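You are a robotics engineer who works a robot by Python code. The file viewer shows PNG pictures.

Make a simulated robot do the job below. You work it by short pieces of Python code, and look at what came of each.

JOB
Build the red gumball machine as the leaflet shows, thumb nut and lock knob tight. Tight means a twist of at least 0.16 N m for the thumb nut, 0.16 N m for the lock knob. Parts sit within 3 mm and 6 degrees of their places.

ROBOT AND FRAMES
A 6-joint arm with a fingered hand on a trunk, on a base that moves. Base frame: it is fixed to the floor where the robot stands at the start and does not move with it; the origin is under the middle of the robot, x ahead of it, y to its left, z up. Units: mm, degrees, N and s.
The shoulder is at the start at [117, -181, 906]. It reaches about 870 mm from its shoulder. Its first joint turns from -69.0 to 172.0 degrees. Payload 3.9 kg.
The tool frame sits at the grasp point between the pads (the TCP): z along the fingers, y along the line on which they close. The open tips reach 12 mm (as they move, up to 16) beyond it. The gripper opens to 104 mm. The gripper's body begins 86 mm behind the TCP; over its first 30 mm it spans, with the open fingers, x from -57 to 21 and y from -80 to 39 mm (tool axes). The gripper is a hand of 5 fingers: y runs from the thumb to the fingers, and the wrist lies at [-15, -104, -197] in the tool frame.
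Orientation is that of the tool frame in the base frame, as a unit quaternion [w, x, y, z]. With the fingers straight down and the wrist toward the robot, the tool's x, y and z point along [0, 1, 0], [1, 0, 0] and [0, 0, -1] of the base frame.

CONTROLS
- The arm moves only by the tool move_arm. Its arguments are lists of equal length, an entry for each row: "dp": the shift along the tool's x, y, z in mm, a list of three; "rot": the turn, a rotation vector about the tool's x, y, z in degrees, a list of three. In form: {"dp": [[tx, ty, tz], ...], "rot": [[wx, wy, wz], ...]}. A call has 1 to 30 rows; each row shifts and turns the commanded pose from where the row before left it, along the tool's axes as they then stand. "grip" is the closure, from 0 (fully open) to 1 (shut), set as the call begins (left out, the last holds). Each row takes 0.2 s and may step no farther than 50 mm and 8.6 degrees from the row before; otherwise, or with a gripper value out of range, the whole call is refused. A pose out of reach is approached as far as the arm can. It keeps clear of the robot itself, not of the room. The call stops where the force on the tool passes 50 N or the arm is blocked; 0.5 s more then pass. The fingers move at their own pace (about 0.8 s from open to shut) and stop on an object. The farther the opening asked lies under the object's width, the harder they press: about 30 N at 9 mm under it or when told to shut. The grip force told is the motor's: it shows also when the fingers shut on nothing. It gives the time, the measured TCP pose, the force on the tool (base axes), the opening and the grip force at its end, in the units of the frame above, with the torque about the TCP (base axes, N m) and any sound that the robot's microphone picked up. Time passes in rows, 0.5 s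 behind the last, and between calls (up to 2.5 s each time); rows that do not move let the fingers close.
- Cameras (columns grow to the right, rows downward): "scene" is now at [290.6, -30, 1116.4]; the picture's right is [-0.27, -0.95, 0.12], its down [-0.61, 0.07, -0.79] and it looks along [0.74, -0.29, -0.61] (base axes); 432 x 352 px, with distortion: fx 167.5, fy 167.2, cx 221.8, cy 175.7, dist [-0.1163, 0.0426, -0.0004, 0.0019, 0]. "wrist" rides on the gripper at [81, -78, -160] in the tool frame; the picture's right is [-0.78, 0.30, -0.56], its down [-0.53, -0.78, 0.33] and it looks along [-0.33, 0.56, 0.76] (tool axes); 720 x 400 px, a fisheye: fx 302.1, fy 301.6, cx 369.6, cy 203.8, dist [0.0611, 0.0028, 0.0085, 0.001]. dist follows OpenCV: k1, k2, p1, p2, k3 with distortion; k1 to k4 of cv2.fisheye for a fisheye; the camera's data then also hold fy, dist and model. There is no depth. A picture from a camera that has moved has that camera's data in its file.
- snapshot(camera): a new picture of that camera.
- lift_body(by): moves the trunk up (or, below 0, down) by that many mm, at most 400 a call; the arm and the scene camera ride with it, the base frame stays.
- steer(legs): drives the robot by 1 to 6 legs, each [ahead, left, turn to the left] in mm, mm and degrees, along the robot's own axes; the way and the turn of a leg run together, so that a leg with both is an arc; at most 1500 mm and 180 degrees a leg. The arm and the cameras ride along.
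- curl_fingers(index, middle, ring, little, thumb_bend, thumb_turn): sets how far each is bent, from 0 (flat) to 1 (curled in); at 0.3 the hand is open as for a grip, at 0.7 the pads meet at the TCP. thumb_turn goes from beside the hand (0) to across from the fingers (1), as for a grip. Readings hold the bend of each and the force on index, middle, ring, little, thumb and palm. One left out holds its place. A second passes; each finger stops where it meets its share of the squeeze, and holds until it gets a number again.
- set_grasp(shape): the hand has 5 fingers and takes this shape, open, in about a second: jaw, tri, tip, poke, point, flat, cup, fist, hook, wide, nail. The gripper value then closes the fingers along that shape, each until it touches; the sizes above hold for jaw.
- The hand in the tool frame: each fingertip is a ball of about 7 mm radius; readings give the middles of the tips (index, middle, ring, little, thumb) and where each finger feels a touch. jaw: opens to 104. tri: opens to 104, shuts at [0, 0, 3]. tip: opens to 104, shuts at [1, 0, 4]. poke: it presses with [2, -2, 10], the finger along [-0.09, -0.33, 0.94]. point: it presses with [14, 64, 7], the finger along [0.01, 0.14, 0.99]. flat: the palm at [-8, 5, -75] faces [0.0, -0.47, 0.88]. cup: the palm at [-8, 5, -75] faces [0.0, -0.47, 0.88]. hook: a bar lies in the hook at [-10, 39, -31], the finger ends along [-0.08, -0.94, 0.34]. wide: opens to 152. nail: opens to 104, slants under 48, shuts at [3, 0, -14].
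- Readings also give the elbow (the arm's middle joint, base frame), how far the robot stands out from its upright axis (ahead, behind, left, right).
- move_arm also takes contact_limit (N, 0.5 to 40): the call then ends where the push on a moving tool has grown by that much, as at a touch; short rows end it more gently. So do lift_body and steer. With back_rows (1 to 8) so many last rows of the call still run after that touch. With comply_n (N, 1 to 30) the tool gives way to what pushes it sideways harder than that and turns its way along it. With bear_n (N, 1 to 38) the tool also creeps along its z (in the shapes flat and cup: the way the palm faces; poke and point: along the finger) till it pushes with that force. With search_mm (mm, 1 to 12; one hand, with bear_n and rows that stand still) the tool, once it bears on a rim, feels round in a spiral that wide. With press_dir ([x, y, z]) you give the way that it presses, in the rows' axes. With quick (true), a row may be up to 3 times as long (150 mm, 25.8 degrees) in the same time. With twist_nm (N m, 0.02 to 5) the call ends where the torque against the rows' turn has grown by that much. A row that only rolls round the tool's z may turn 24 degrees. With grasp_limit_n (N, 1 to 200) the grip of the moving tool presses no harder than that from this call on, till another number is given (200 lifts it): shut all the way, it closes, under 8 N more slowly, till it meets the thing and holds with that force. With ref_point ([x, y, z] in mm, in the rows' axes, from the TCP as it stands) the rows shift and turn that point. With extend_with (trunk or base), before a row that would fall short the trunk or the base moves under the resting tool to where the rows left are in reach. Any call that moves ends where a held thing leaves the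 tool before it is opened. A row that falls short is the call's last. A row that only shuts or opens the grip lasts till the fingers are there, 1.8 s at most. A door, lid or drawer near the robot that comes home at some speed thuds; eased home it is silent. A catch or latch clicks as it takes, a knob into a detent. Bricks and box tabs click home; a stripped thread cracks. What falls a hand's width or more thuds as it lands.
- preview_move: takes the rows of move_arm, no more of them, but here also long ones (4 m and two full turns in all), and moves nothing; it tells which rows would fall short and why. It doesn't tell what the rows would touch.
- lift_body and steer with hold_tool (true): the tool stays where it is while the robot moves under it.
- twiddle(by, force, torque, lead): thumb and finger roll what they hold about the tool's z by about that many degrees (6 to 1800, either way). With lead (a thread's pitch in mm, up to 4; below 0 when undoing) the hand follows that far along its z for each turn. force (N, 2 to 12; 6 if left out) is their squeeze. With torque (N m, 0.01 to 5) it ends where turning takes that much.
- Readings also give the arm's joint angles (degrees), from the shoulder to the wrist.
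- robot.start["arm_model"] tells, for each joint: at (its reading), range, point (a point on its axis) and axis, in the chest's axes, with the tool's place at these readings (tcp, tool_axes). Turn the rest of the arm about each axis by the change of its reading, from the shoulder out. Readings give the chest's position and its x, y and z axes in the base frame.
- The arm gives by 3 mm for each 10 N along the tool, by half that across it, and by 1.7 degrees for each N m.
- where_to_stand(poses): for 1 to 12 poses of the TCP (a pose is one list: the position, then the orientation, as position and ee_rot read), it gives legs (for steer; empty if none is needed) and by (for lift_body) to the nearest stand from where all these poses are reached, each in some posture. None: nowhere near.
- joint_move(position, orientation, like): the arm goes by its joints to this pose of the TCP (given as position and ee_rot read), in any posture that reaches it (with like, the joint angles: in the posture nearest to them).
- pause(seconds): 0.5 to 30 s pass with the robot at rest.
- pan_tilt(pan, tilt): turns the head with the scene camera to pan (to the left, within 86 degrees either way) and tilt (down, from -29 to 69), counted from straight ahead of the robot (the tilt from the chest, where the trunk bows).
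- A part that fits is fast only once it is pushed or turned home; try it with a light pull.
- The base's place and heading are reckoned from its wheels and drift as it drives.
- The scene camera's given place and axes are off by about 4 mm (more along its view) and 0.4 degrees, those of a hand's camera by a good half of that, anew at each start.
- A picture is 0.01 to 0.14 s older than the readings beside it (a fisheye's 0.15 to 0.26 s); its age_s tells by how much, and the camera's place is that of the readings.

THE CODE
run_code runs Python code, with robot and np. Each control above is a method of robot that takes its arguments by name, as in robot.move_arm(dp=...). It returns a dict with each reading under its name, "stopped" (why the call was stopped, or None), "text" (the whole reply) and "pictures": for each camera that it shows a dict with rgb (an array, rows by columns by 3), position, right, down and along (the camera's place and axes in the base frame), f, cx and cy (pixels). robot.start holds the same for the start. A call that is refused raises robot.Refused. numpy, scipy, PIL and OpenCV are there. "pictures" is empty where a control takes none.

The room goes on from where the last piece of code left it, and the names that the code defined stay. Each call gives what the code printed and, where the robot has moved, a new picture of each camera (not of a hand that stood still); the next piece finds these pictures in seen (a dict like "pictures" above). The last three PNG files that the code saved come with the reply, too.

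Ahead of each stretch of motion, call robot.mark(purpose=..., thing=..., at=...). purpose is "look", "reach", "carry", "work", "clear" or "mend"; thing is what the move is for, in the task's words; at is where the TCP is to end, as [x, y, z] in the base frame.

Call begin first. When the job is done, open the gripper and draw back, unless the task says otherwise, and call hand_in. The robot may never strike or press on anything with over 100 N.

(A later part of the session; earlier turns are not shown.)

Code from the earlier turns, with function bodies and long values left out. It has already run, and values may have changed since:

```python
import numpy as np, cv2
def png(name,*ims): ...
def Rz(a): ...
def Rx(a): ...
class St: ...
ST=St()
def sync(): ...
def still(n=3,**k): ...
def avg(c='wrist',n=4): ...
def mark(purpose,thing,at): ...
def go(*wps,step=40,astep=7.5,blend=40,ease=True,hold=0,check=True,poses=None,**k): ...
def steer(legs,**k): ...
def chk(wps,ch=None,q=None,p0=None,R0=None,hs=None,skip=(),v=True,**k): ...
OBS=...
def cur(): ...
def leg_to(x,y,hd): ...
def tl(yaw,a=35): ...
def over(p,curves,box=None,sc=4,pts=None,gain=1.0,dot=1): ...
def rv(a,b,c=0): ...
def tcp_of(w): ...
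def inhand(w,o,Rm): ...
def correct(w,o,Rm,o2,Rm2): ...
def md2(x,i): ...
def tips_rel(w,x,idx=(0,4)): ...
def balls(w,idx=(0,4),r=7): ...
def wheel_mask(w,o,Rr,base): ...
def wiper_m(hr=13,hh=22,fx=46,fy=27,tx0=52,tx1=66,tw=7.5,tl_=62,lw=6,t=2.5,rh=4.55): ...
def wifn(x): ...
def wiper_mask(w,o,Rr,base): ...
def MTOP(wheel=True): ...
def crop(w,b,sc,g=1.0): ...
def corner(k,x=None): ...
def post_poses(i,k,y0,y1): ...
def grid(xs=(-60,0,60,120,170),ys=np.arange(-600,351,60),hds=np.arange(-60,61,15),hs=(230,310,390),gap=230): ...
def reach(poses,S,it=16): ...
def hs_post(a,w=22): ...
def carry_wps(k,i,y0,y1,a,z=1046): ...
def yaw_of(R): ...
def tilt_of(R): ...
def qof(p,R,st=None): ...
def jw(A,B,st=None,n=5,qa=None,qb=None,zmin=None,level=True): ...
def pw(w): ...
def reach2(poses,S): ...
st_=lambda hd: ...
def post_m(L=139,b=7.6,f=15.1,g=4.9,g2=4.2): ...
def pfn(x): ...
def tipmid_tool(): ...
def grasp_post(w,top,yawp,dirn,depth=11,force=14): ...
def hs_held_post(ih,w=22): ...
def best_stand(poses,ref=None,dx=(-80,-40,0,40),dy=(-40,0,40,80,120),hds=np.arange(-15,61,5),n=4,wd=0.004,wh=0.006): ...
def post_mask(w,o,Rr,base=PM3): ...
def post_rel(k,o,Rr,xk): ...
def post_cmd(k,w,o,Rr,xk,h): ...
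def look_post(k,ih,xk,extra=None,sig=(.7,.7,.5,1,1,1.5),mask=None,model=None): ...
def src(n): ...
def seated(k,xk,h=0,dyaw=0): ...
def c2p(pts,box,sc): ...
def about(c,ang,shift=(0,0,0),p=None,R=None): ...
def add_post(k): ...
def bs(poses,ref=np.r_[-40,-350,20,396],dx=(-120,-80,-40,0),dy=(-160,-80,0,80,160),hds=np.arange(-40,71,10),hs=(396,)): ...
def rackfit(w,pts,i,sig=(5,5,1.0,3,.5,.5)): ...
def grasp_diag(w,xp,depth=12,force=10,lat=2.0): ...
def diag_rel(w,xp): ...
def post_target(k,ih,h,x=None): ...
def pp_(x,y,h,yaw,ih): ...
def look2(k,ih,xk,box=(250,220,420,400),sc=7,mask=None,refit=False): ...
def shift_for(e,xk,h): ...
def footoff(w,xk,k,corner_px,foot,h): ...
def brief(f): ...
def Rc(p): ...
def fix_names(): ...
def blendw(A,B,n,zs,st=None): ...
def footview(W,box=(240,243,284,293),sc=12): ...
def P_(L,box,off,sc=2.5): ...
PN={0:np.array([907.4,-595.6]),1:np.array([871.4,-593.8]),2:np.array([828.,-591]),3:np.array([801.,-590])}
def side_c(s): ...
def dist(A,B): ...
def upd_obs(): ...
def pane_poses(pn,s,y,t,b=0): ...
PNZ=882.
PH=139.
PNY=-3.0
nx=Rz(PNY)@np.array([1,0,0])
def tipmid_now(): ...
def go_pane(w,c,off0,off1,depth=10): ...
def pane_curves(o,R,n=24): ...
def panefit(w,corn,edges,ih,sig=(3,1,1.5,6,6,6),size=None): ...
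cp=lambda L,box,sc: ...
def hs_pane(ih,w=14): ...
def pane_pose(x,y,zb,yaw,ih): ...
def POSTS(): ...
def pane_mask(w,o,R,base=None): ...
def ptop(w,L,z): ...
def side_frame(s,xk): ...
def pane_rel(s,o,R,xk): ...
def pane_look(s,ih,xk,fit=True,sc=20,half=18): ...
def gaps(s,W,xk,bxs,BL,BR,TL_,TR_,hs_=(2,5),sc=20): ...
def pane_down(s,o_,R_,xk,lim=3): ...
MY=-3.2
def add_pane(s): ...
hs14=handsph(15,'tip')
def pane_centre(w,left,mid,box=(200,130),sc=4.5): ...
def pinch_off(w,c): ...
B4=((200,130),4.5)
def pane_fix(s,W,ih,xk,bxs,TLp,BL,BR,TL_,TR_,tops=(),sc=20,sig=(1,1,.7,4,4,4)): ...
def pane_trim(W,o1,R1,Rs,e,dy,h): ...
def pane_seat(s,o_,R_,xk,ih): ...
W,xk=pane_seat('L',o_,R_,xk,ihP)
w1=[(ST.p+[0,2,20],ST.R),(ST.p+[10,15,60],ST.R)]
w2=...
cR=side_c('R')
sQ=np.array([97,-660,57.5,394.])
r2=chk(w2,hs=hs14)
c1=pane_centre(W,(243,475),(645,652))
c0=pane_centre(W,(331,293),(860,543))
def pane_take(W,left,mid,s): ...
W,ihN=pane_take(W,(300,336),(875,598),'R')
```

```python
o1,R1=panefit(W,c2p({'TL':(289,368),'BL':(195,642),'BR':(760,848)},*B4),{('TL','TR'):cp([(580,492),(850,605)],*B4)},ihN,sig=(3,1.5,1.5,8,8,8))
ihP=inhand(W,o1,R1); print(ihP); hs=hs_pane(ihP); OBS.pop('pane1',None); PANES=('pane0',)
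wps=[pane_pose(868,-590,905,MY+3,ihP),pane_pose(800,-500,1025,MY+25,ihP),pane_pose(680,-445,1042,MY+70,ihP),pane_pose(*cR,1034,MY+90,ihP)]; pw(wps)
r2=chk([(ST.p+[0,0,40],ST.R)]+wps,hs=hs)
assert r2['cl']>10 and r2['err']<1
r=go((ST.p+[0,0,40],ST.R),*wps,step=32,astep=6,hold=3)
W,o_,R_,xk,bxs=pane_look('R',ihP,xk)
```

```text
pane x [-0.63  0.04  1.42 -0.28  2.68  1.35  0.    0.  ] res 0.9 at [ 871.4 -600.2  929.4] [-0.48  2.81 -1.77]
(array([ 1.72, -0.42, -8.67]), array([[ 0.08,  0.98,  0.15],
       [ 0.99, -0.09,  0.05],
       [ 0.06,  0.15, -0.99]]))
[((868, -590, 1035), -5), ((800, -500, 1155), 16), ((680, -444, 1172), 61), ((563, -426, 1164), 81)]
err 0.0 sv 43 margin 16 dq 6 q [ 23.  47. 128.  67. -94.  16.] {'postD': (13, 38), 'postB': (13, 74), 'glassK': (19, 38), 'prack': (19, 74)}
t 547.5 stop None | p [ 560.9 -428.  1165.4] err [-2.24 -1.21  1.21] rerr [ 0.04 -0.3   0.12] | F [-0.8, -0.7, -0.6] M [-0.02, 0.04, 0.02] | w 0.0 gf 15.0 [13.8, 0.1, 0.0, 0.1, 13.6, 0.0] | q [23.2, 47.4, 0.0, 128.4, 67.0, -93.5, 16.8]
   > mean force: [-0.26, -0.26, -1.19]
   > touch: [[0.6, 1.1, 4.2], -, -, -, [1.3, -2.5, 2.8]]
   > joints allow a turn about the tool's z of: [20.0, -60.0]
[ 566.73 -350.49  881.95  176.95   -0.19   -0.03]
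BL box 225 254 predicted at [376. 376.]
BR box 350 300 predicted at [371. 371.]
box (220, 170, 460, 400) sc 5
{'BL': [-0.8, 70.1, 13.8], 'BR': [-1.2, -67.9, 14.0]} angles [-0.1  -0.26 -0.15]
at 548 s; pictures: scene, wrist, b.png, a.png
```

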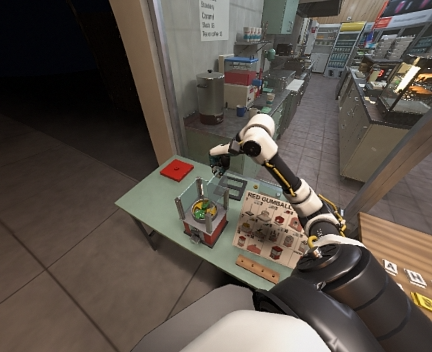

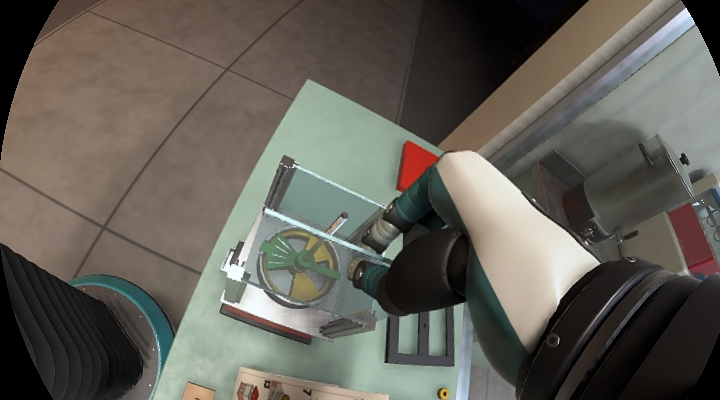

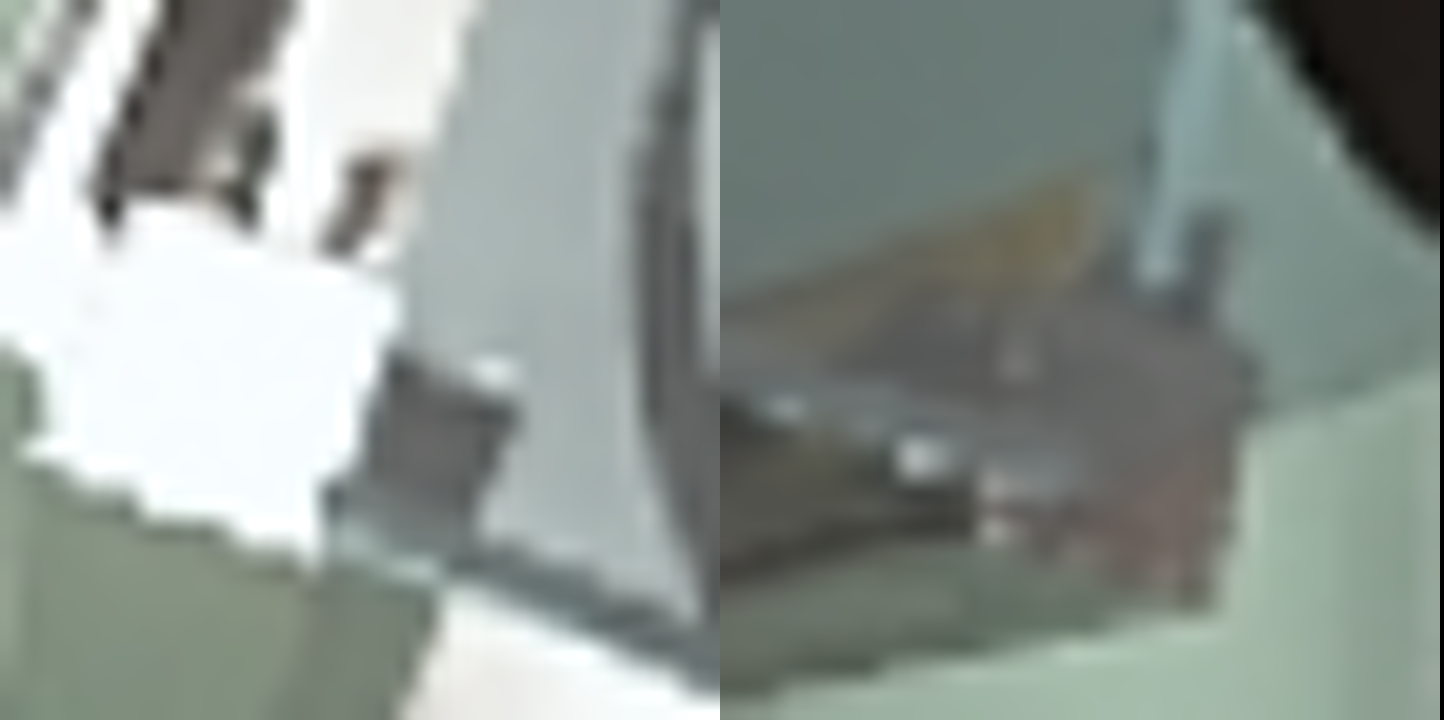

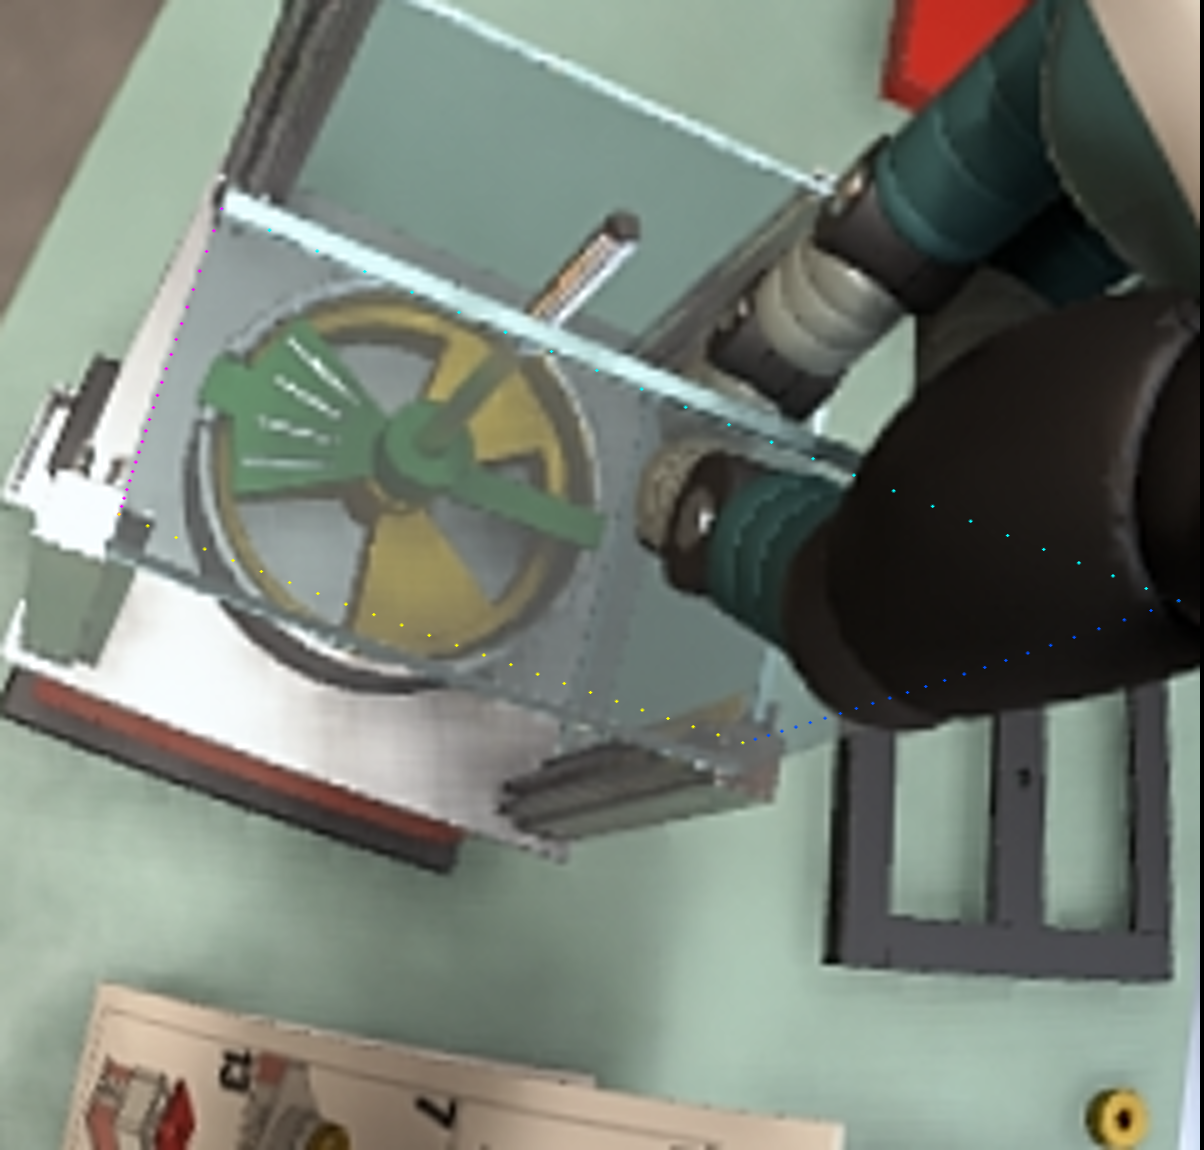

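```python
o1,R1,Rs,e,dy=pane_fix('R',W,ihP,xk,bxs,(222,203),(325,522),(1075,480),[(115,200),(402,290),(315,570),(20,455)],[(1020,280),(1258,350),(1215,610),(975,540)],tops=[(640,378),(850,464)])
print(e,dy)
```

```text
pane x [ 0.12  0.52  0.08 -3.39  0.04  0.47  0.    0.  ] res 0.6 at [ 560.9 -427.5 1175.5] [-0.28  3.31 87.27]
span 156.0 top z 1020.9 | BL off -8.4 gap 0.7 h 15.5 | BR off -7.0 gap 1.8 h 16.1
{'BL': [-8.4, 69.9, 13.9], 'BR': [-7.6, -68.1, 14.5]} angles [-0.24  3.13  0.33]
[-7.7   0.57 15.8 ] -0.5579858750266576
at 548 s; pictures: none, as the robot has not moved
```

```python
ihP=inhand(W,o1,R1)
def pane_trim2(W,o1,R1,Rs,e,dy,h,untilt):
    b=o1-R1[:,2]*PH; R2=Rz(dy)@rv(*(Rs[:,1]*-untilt))@R1; b2=b+Rs@(np.array([0,0,h])-e)
    return correct(W,o1,R1,b2+R2[:,2]*PH,R2)
T=pane_trim2(W,o1,R1,Rs,e,dy,6.5,3.0); print(T[0]-ST.p)
r=go(T,step=3,astep=1,hold=3)
W,o_,R_,xk,bxs=pane_look('R',ihP,xk)
```

```text
[ 0.63  0.83 -9.11]
t 549.2 stop None | p [ 561.7 -426.5 1158. ] err [-2.07 -0.54  2.91] rerr [0.01 0.02 0.11] | F [0.5, 0.1, -0.5] M [-0.01, -0.01, -0.01] | w 0.0 gf 14.7 [13.6, 0.1, 0.0, 0.0, 13.7, 0.0] | q [18.2, 51.6, 0.0, 129.3, 67.3, -84.5, 17.2]
   > mean force: [0.46, 0.11, -0.88]
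   > touch: [[1.0, 0.8, 4.0], -, -, -, [0.8, -2.8, 3.1]]
   > joints allow a turn about the tool's z of: [30.0, -70.0]
[ 567.31 -350.15  882.6   176.98   -0.11   -0.05]
BL box 222 261 predicted at [384. 377.]
BR box 349 305 predicted at [375. 384.]
box (220, 170, 460, 400) sc 5
{'BL': [0.6, 69.4, 5.4], 'BR': [0.1, -68.6, 5.4]} angles [-0.    0.16 -0.2 ]
at 549 s; pictures: scene, wrist, b.png, a.png
```

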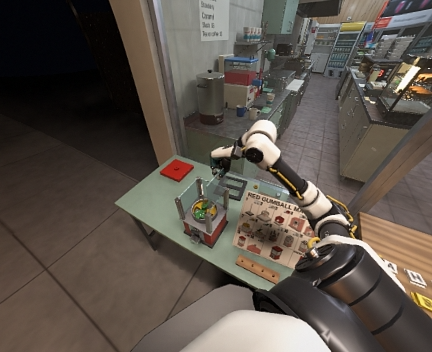

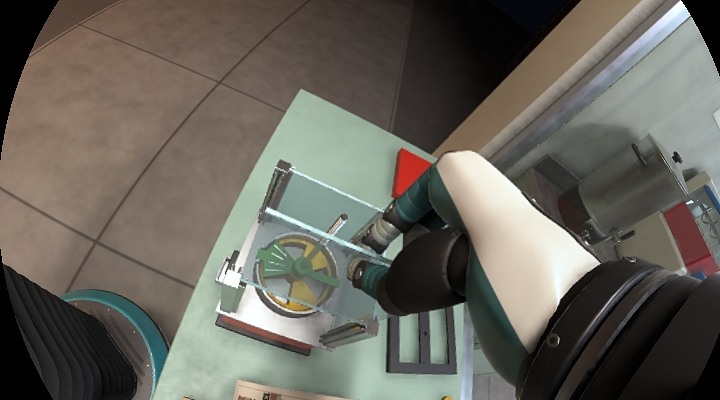

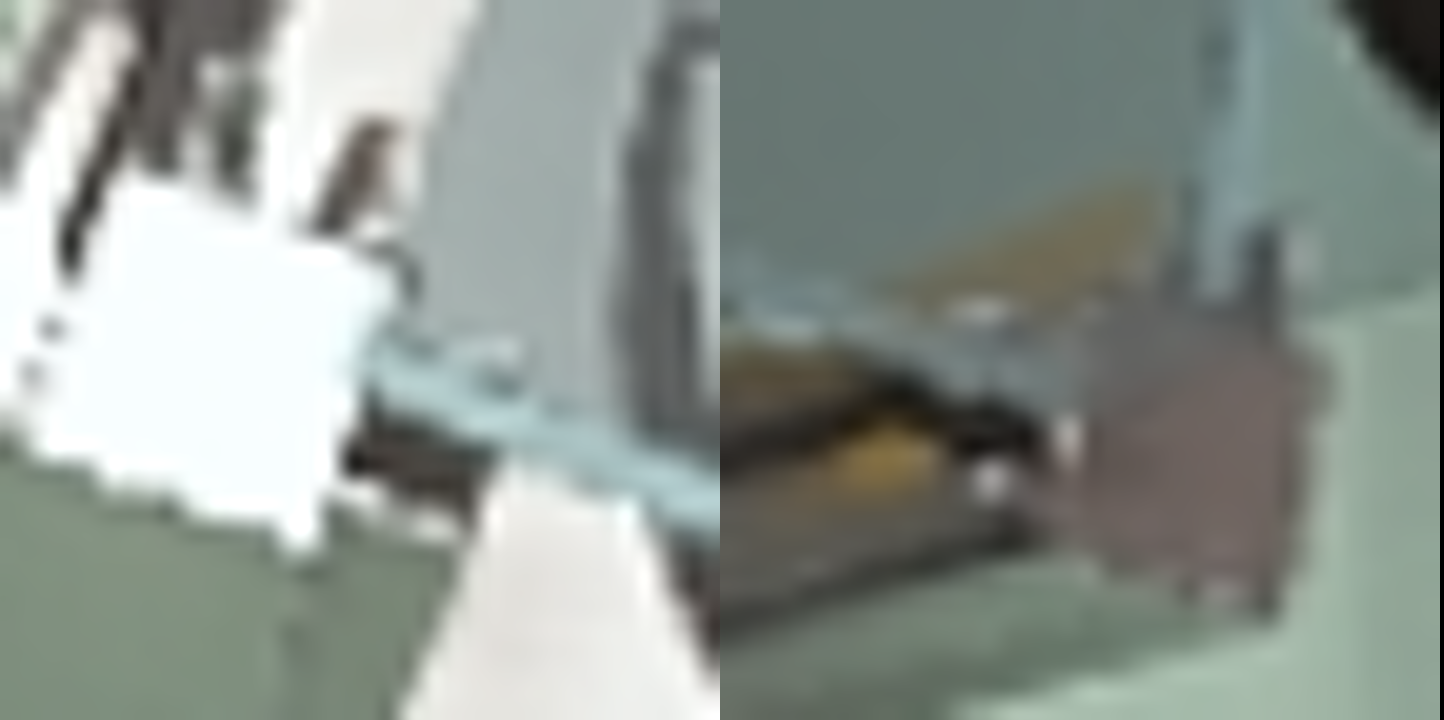

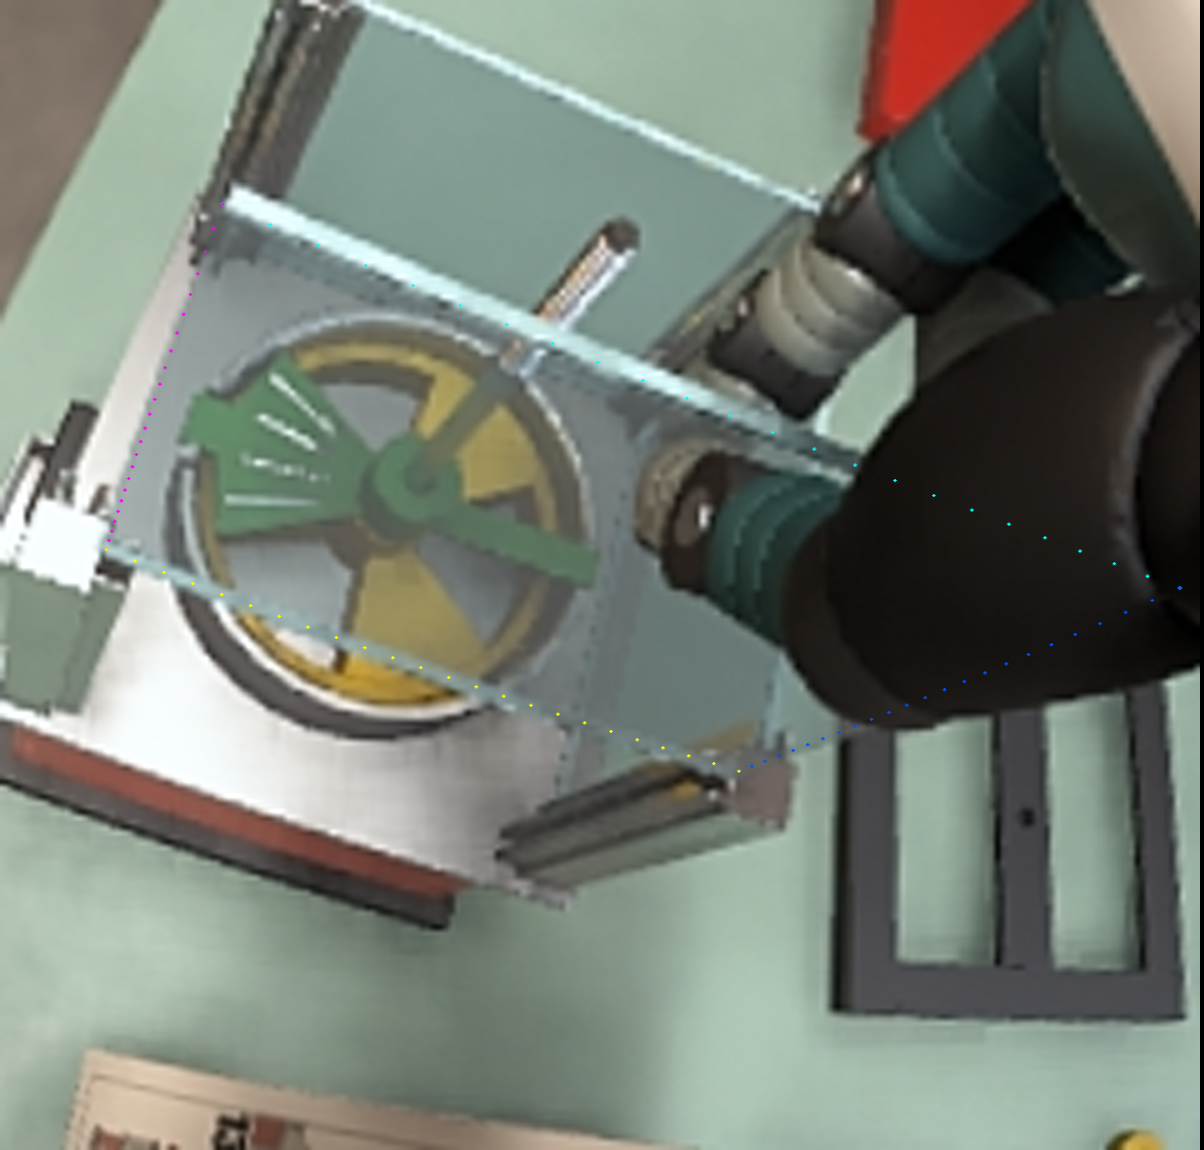

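```python
o1,R1,Rs,e,dy=pane_fix('R',W,ihP,xk,bxs,(226,195),(340,358),(1065,392),[(112,165),(402,268),(312,555),(15,440)],[(1085,290),(1330,355),(1280,620),(1040,550)],tops=[(640,374),(850,464)])
print(e,dy)
```

```text
pane x [ 0.12  0.    0.35 -0.22  0.82 -0.34  0.    0.  ] res 1.0 at [ 562.7 -426.4 1167.8] [ 0.75  0.53 86.45]
span 156.4 top z 1021.8 | BL off 0.1 gap -1.0 h 8.0 | BR off -0.7 gap 3.5 h 6.2
{'BL': [0.4, 71.3, 6.8], 'BR': [-0.9, -66.7, 4.8]} angles [ 0.8   0.42 -0.53]
[-0.28  2.22  7.08] 0.3401872366596298
at 549 s; pictures: none, as the robot has not moved
```

```python
def pane_start(s,W,o1,R1,Rs,e,xk):
    ih=inhand(W,o1,R1); p0=ST.p.copy(); d=-Rs@np.r_[e[:2],0]; print(d)
    r=go((p0+d+[0,0,-1.5],ST.R),(p0+d+[0,0,-e[2]-18],ST.R),step=3,blend=.4,contact_limit=2)
    print(ST.p-p0); return (ih,)+pane_look(s,ih,xk)
ihP,W,o_,R_,xk,bxs=pane_start('R',W,o1,R1,Rs,e,xk)
```

```text
[2.23 0.16 0.  ]
t 551.7 stop None | p [ 564.6 -425.9 1132.5] err [-1.4  -0.1   2.49] rerr [0.01 0.02 0.11] | F [1.2, 0.2, -0.6] M [0.01, -0.03, 0.02] | w 0.0 gf 14.7 [13.6, 0.0, 0.1, 0.0, 13.7, 0.0] | q [14.8, 50.0, 0.0, 128.3, 64.7, -82.2, 14.7]
   > touch: [[1.0, 0.8, 4.5], -, -, -, [0.5, -1.8, 2.6]]
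   > joints allow a turn about the tool's z of: [40.0, -70.0]
[  2.23   0.16 -25.08]
[ 565.27 -350.57  880.26  176.98   -0.14    0.21]
BL box 220 260 predicted at [389. 378.]
BR box 347 306 predicted at [375. 374.]
box (220, 170, 460, 400) sc 5
{'BL': [0.4, 68.8, -18.3], 'BR': [-1.0, -69.2, -19.7]} angles [ 0.6   0.49 -0.61]
at 552 s; pictures: scene, wrist, b.png, a.png
```

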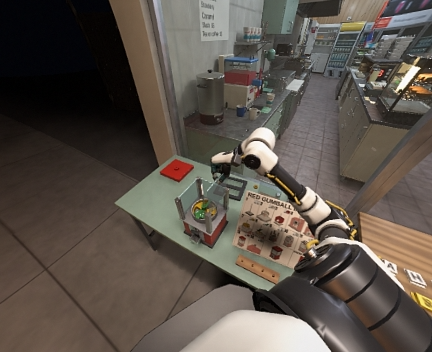

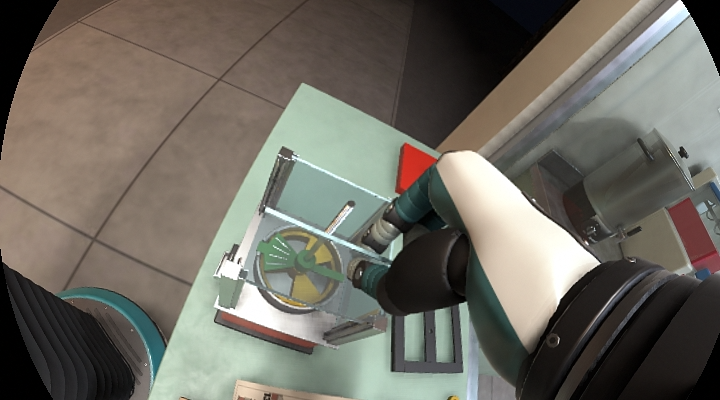

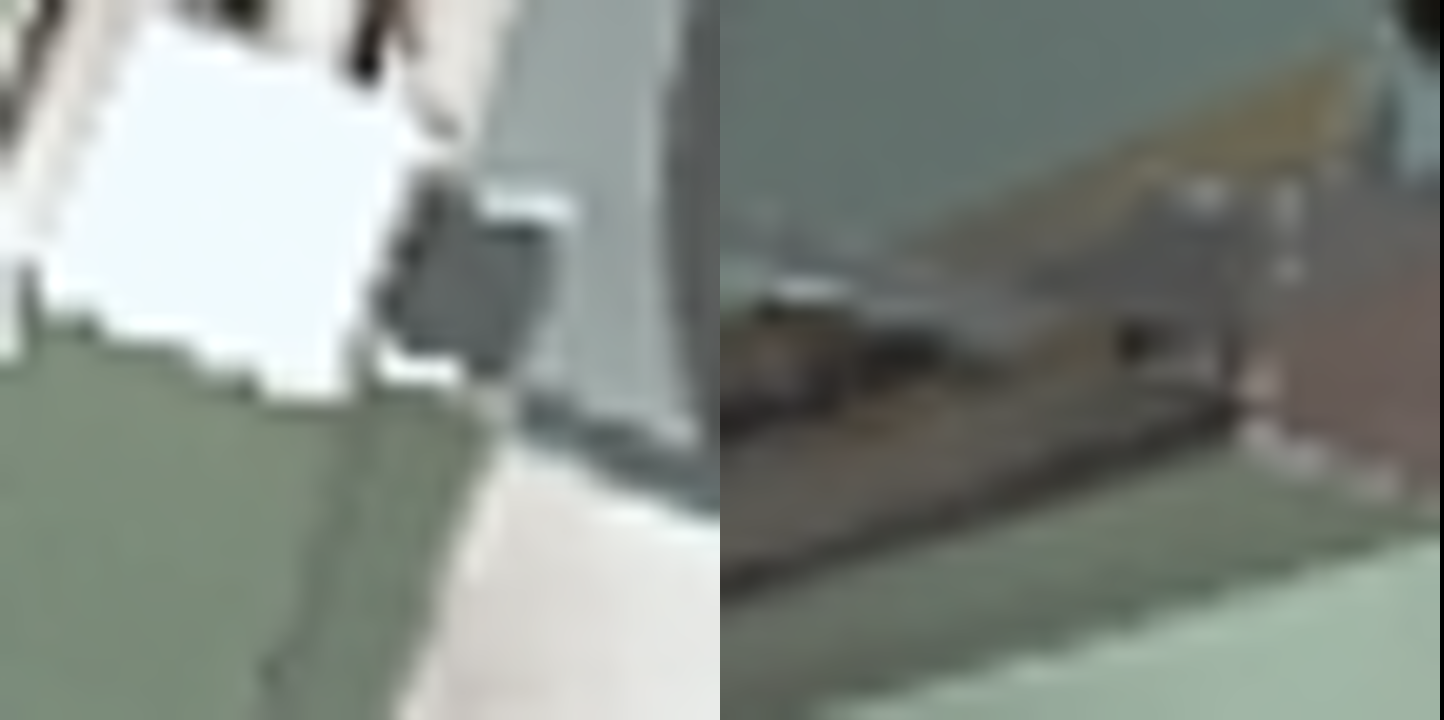

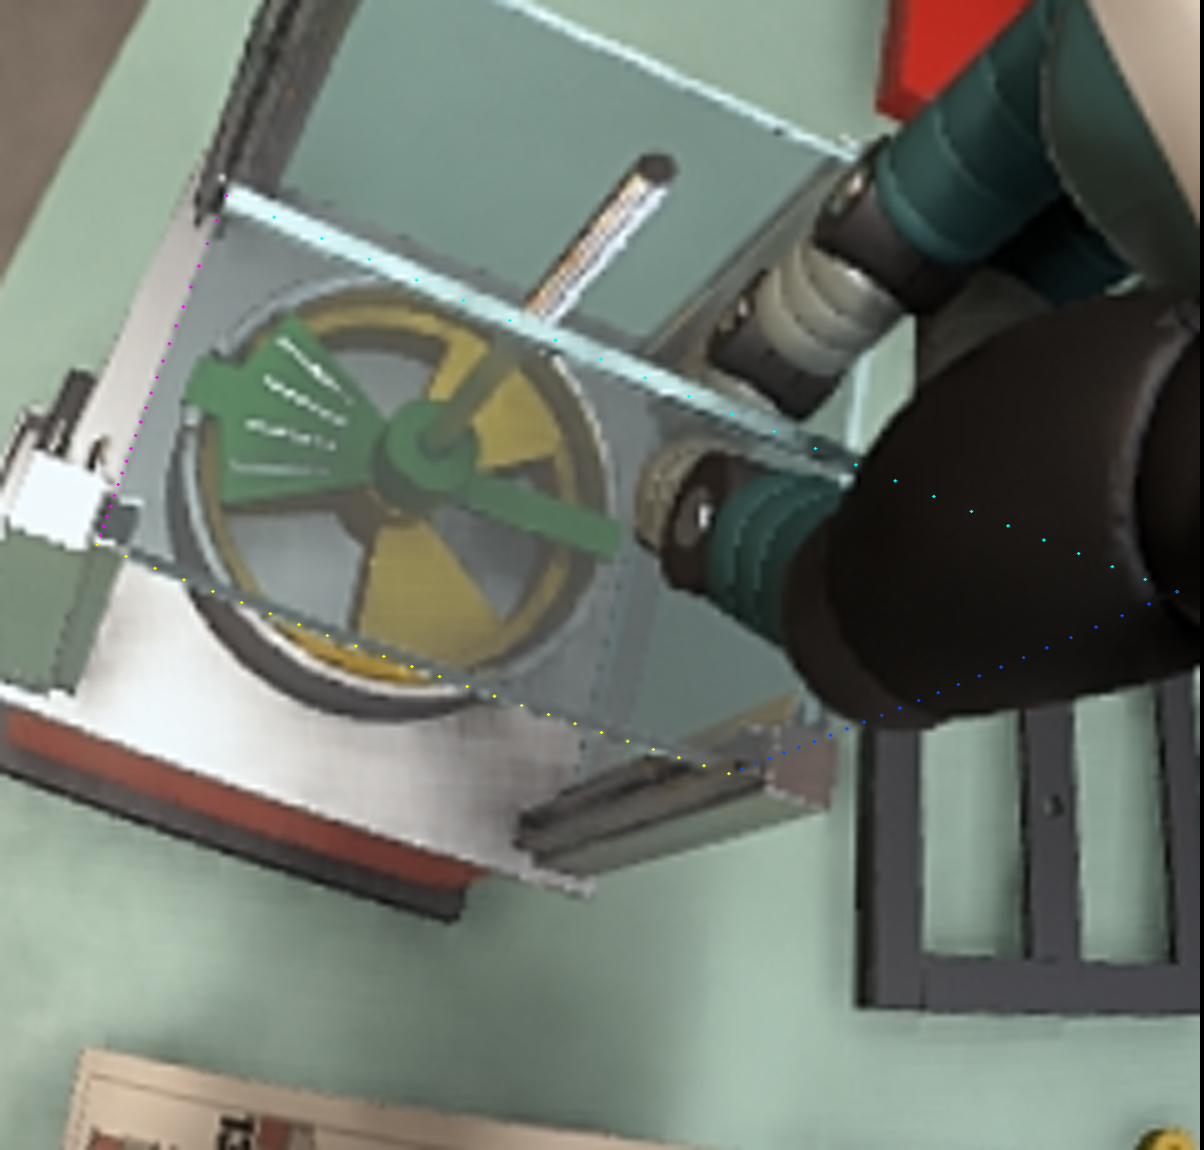

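```python
W,xk=pane_seat('R',o_,R_,xk,ihP)
```

```text
top rel [  0.87  -1.68 260.31]
err 0.0 sv 42 margin 16 dq 4 q [  3.  38. 121.  53. -74.   1.] {'postD': (14, 31), 'glassK': (24, 31), 'rod': (31, 19), 'postB': (57, 21)}
t 556.8 stop None | p [ 562.1 -427.4 1018.3] err [-1.76 -0.53  1.59] rerr [0.01 0.02 0.11] | F [0.2, -0.1, -0.6] M [0.04, -0.01, 0.0] | w 0.0 gf 15.3 [13.1, 0.1, 0.0, 0.1, 13.1, 0.0] | q [3.2, 38.5, 0.0, 122.1, 53.1, -74.7, 2.1]
   > touch: [[1.8, -0.3, 2.7], -, -, -, [1.2, -3.1, 2.8]]
   > joints allow a turn about the tool's z of: [100.0, -70.0]
[  -2.14   -1.07 -113.3 ]
t 558.7 stop stopped in row 7: the force on the tool changed by as much as was asked; the commanded pose now lies on the row's line, as far along as the tool got | p [ 563.5 -426.9 1010.8] err [-0.36 -0.03  8.09] rerr [0.01 0.02 0.11] | F [0.9, 0.6, -0.2] M [-0.03, -0.04, 0.0] | w 0.0 gf 15.2 [13.5, 0.1, 0.0, 0.0, 13.4, 0.0] | q [2.8, 37.8, 0.0, 121.3, 52.6, -74.2, 1.1]
   > touch: [[1.9, -0.5, 2.7], -, -, -, [1.1, -2.6, 2.8]]
   > joints allow a turn about the tool's z of: [100.0, -80.0]
   > stopped in row 7: the force on the tool changed by as much as was asked; the commanded pose now lies on the row's line, as far along as the tool got
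[  -2.5    -1.1  -119.21]
[ 567.23 -346.95  879.55  176.72    0.44    0.  ]
{'BL': [-2.0, 70.1, -137.5], 'BR': [-2.8, -67.9, -139.1]} angles [ 0.64  1.02 -0.32]
box (200, 170, 460, 400) sc 4.5
at 559 s; pictures: scene, wrist, a.png
```

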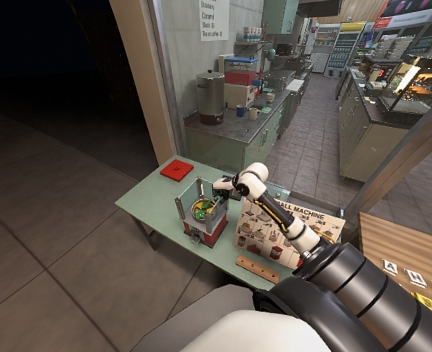

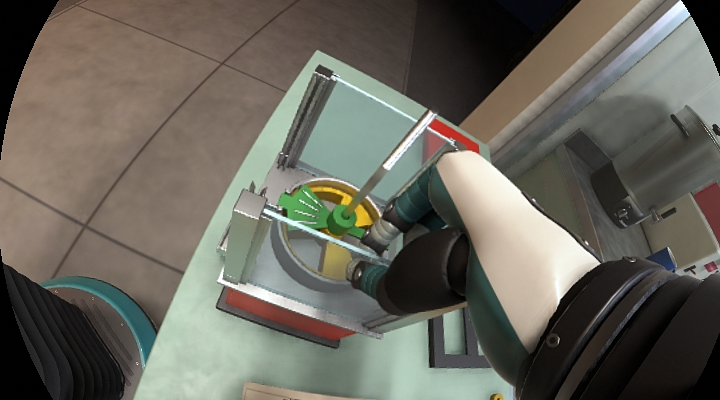

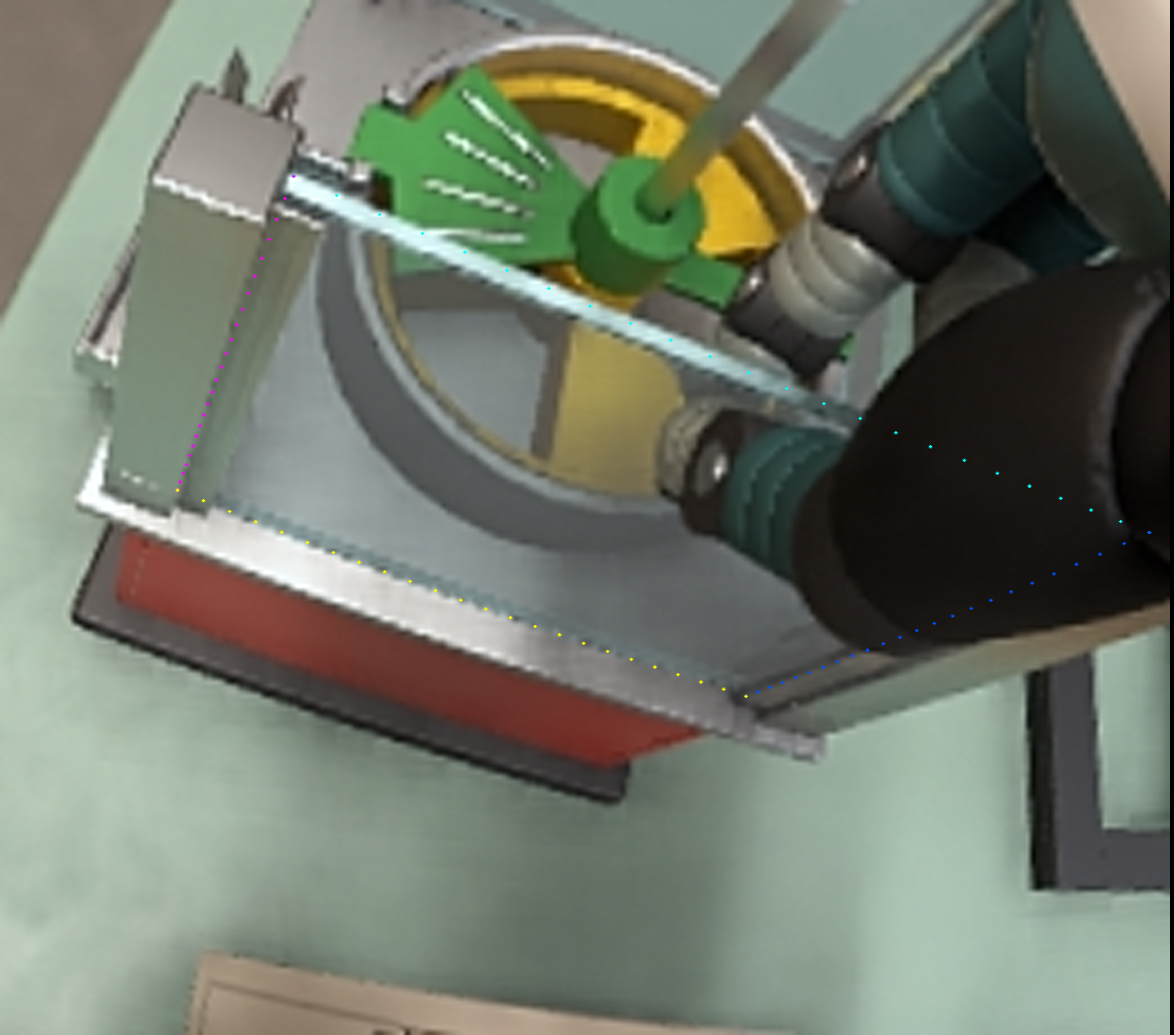

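```python
WR=W
mark('clear','glass pane',ST.p+[0,0,40])
r=still(1,grip=1-15/104); add_pane('R')
PN[0]=c0; Rg=tl(PNY-4,8)
w2=[(ST.p+[0,-1,25],ST.R),(ST.p+[15,-12,55],ST.R),(np.array([700,-475,1078.]),tl(45,7)),(np.array([830,-545,1045.]),tl(8,8)),(np.r_[PN[0],985],Rg),(np.r_[PN[0],PNZ+40],Rg)]
r2=chk(w2,hs=hs14,skip=('glassR',))
assert r2['cl']>12 and r2['err']<1
mark('reach','glass pane',np.r_[PN[0],PNZ-6])
r=go(*w2,step=35,blend=20)
W=avg('wrist',4); WP6=W
png('a.png',over(W,pane_curves(np.r_[PN[0],PNZ],Rz(PNY)),(200,130,480,400),4.5))
```

```text
t 560.1 stop None | p [ 563.3 -426.8 1010.9] err [-0.2  0.1  0.1] rerr [0. 0. 0.] | F [-0.3, -0.8, 0.0] M [-0.02, -0.03, 0.01] | w 16.6 gf 0.1 [0.0, 0.0, 0.0, 0.0, 0.0, 0.0] | q [2.8, 37.8, 0.0, 121.3, 52.6, -74.2, 1.1]
   > mean force: [0.26, 0.13, 0.02]
   > joints allow a turn about the tool's z of: [100.0, -80.0]
err 0.0 sv 42 margin 20 dq 10 q [ 26.  40.  54.  12. -57.  52.] {'postD': (16, 31), 'glassK': (26, 31), 'pane0': (33, 37), 'rod': (34, 19)}
t 564.2 stop None | p [ 912.8 -598.4  920.7] err [ 1.07  0.25 -1.3 ] rerr [ 0.12 -0.02  0.17] | F [0.2, -1.1, -0.3] M [-0.01, 0.02, 0.02] | w 16.3 gf 0.0 [0.0, 0.0, 0.0, 0.0, 0.0, 0.0] | q [26.4, 40.1, 0.0, 53.9, 12.5, -56.1, 52.4]
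   > joints allow a turn about the tool's z of: [40.0, -50.0]
box (200, 130, 480, 400) sc 4.5
at 564 s; pictures: scene, wrist, a.png
```

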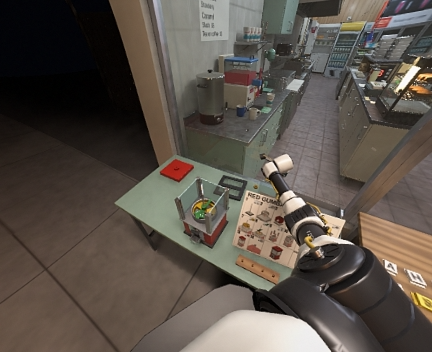

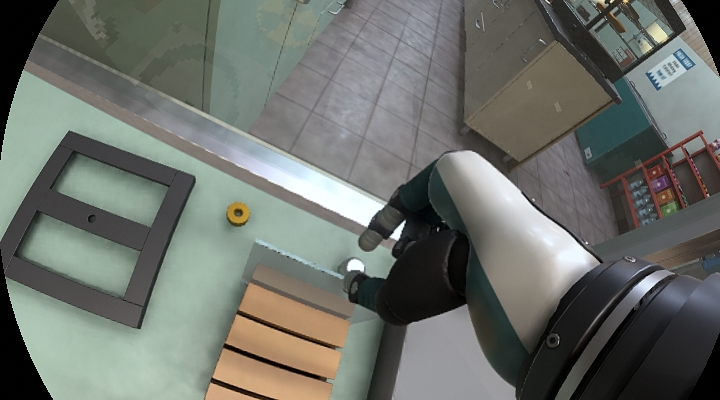

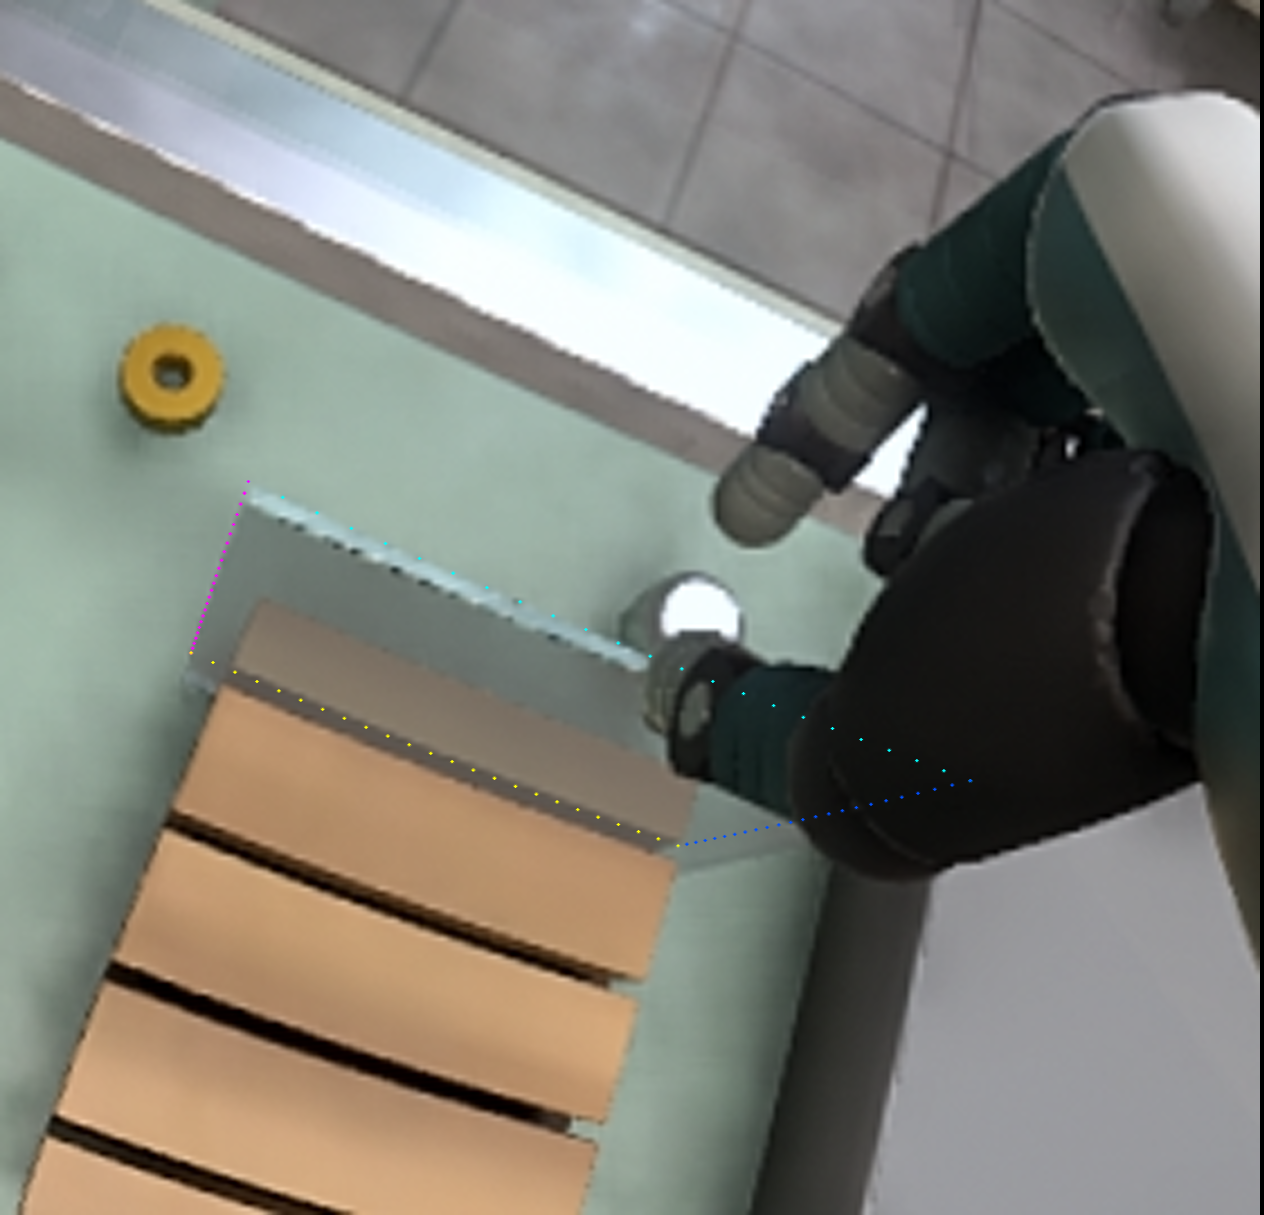

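```python
c0=pane_centre(W,(245,490),(645,665)); print(c0)
W=go_pane(W,c0,-1,-2.5,depth=10); WP7=W
png('a.png',over(W,pane_curves(np.r_[c0,PNZ],Rz(PNY)),(200,130,480,400),4.5))
```

```text
yaw -3.2
[ 909.87 -598.71]
move [ -2.21  -0.43 -36.61]
t 566.6 stop None | p [ 905.4 -599.   874.7] err [-1.62 -0.06 -0.69] rerr [ 0.29 -0.03  0.17] | F [-0.7, -0.4, 0.1] M [-0.01, -0.01, 0.0] | w 16.3 gf 0.1 [0.0, 0.1, 0.0, 0.0, 0.0, 0.0] | q [27.3, 36.8, 0.0, 45.4, 9.5, -48.2, 52.7]
   > joints allow a turn about the tool's z of: [30.0, -40.0]
box (200, 130, 480, 400) sc 4.5
at 567 s; pictures: scene, wrist, a.png
```

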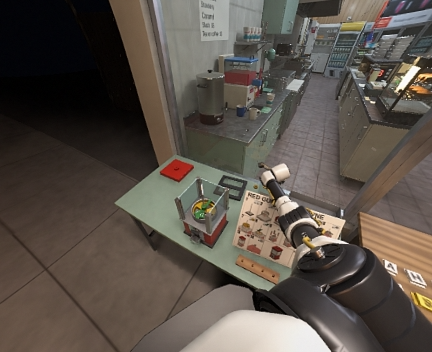

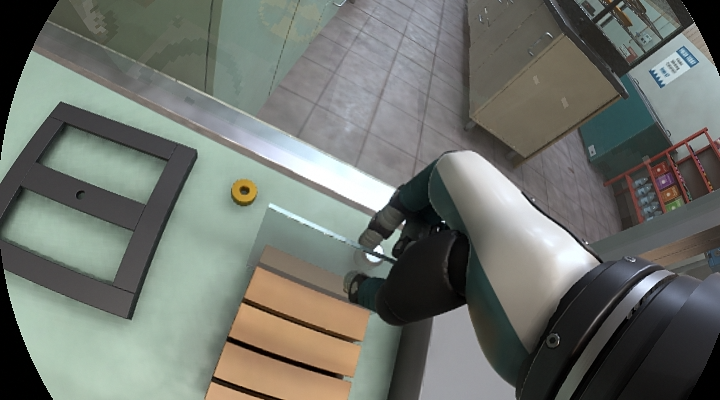

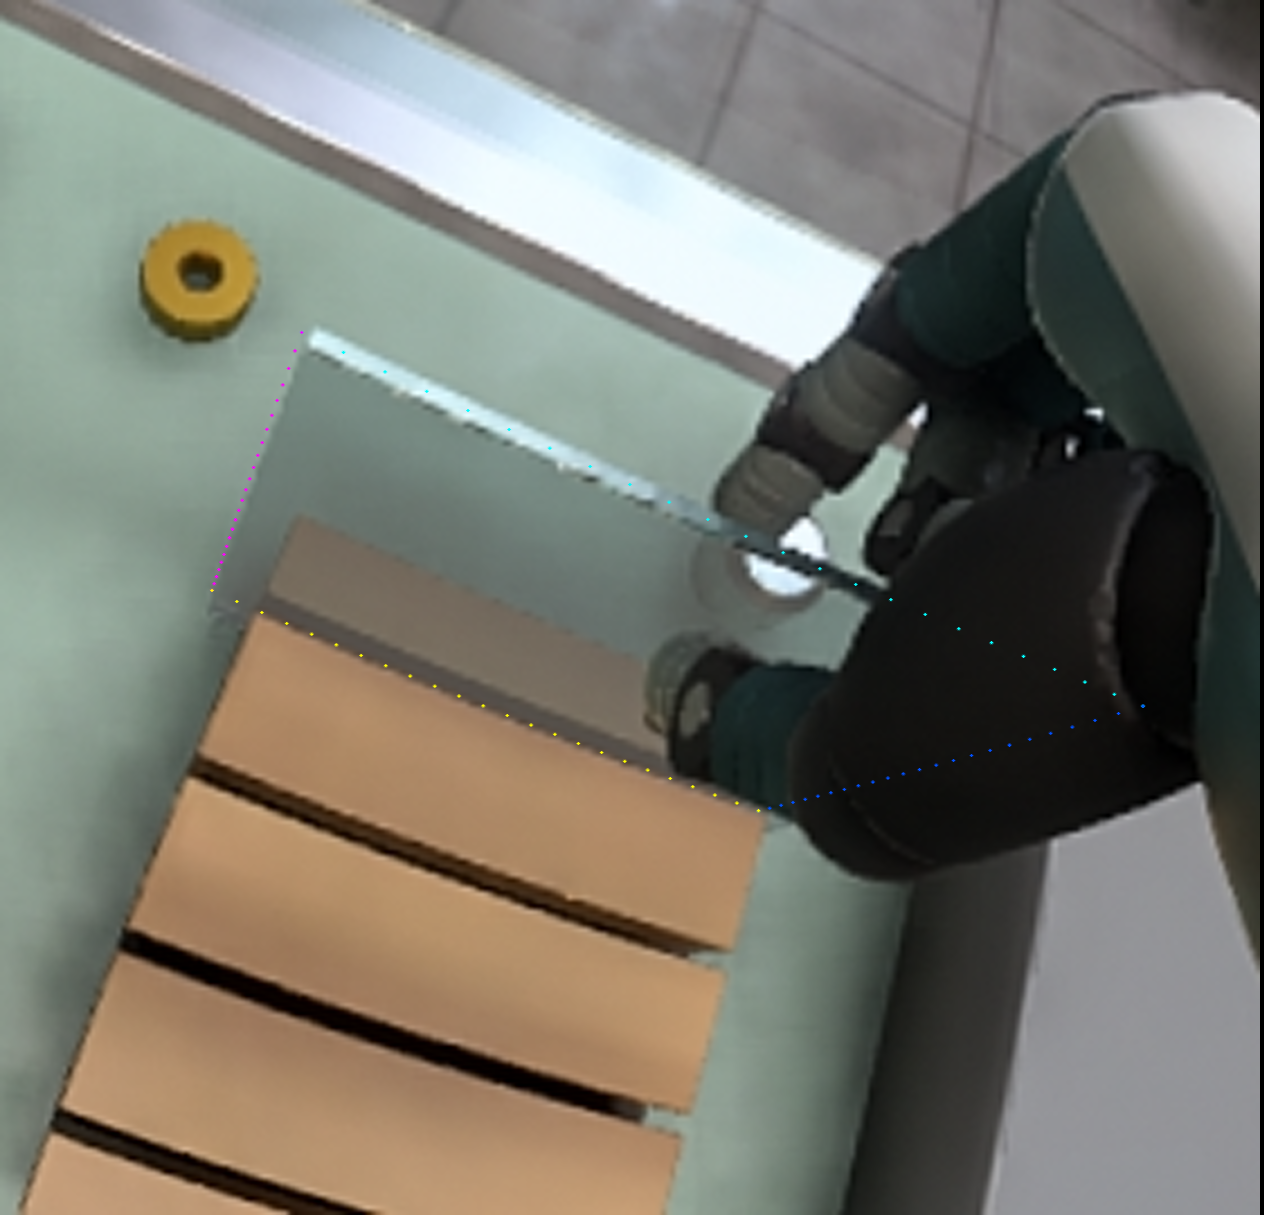

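```python
W,ihN=pane_take(W,(306,337),(875,598),'F')
Rf=tl(MY-5,8.5)@Rx(-4)
sF=best_stand([(np.r_[side_c('F'),z],Rf) for z in (1010,1100,1168)],ref=cur(),dx=(-240,-220,-200,-180,-160,-140,-120),dy=(-40,0,40,80,120),hds=np.arange(36,66,3),n=4,wd=0.003,wh=0.004)
```

```text
yaw -3.3
pinch rel (normal,left,z) [ -3.92   0.71 -11.16]
t 568.4 stop None | p [ 905.5 -599.   874.6] err [-1.52 -0.06 -0.79] rerr [ 0.29 -0.03  0.17] | F [-0.3, 0.1, -0.9] M [0.02, 0.0, 0.01] | w 0.0 gf 14.7 [13.8, 0.0, 0.0, 0.0, 13.6, 0.0] | q [27.3, 36.8, 0.0, 45.5, 9.4, -48.2, 52.8]
   > mean force: [-0.24, -0.02, 0.23]
   > touch: [[1.6, 1.3, 4.0], -, -, -, [-0.1, -2.0, 1.6]]
   > joints allow a turn about the tool's z of: [30.0, -40.0]
t 570.9 stop None | p [ 906.6 -597.7  918.2] err [-0.42  1.24 -2.19] rerr [ 0.29 -0.03  0.17] | F [-1.0, 0.4, -0.5] M [0.0, 0.0, 0.0] | w 0.0 gf 15.3 [13.9, 0.0, 0.0, 0.1, 14.0, 0.0] | q [24.3, 40.2, 0.0, 56.6, 12.5, -56.9, 53.9]
   > mean force: [0.19, 0.39, -0.34]
   > touch: [[1.1, 0.8, 2.2], -, -, -, [1.0, -1.5, 2.7]]
   > joints allow a turn about the tool's z of: [40.0, -60.0]
box (200, 130, 480, 400) sc 4.5
[-104. -698.   57.  394.] 0.61 [0. 0. 0.] [ 38.  -2.  69. -35. -83.  66.]
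[-104. -698.   54.  394.] 0.63 [0. 0. 0.] [ 40.  -5.  66. -38. -81.  66.]
[ -84. -698.   57.  394.] 0.64 [0.  0.  0.1] [ 36.  -4.  73. -37. -84.  66.]
[-124. -698.   57.  394.] 0.67 [0. 0. 0.] [ 40.   0.  65. -34. -81.  66.]
at 571 s; pictures: scene, wrist, a.png
```

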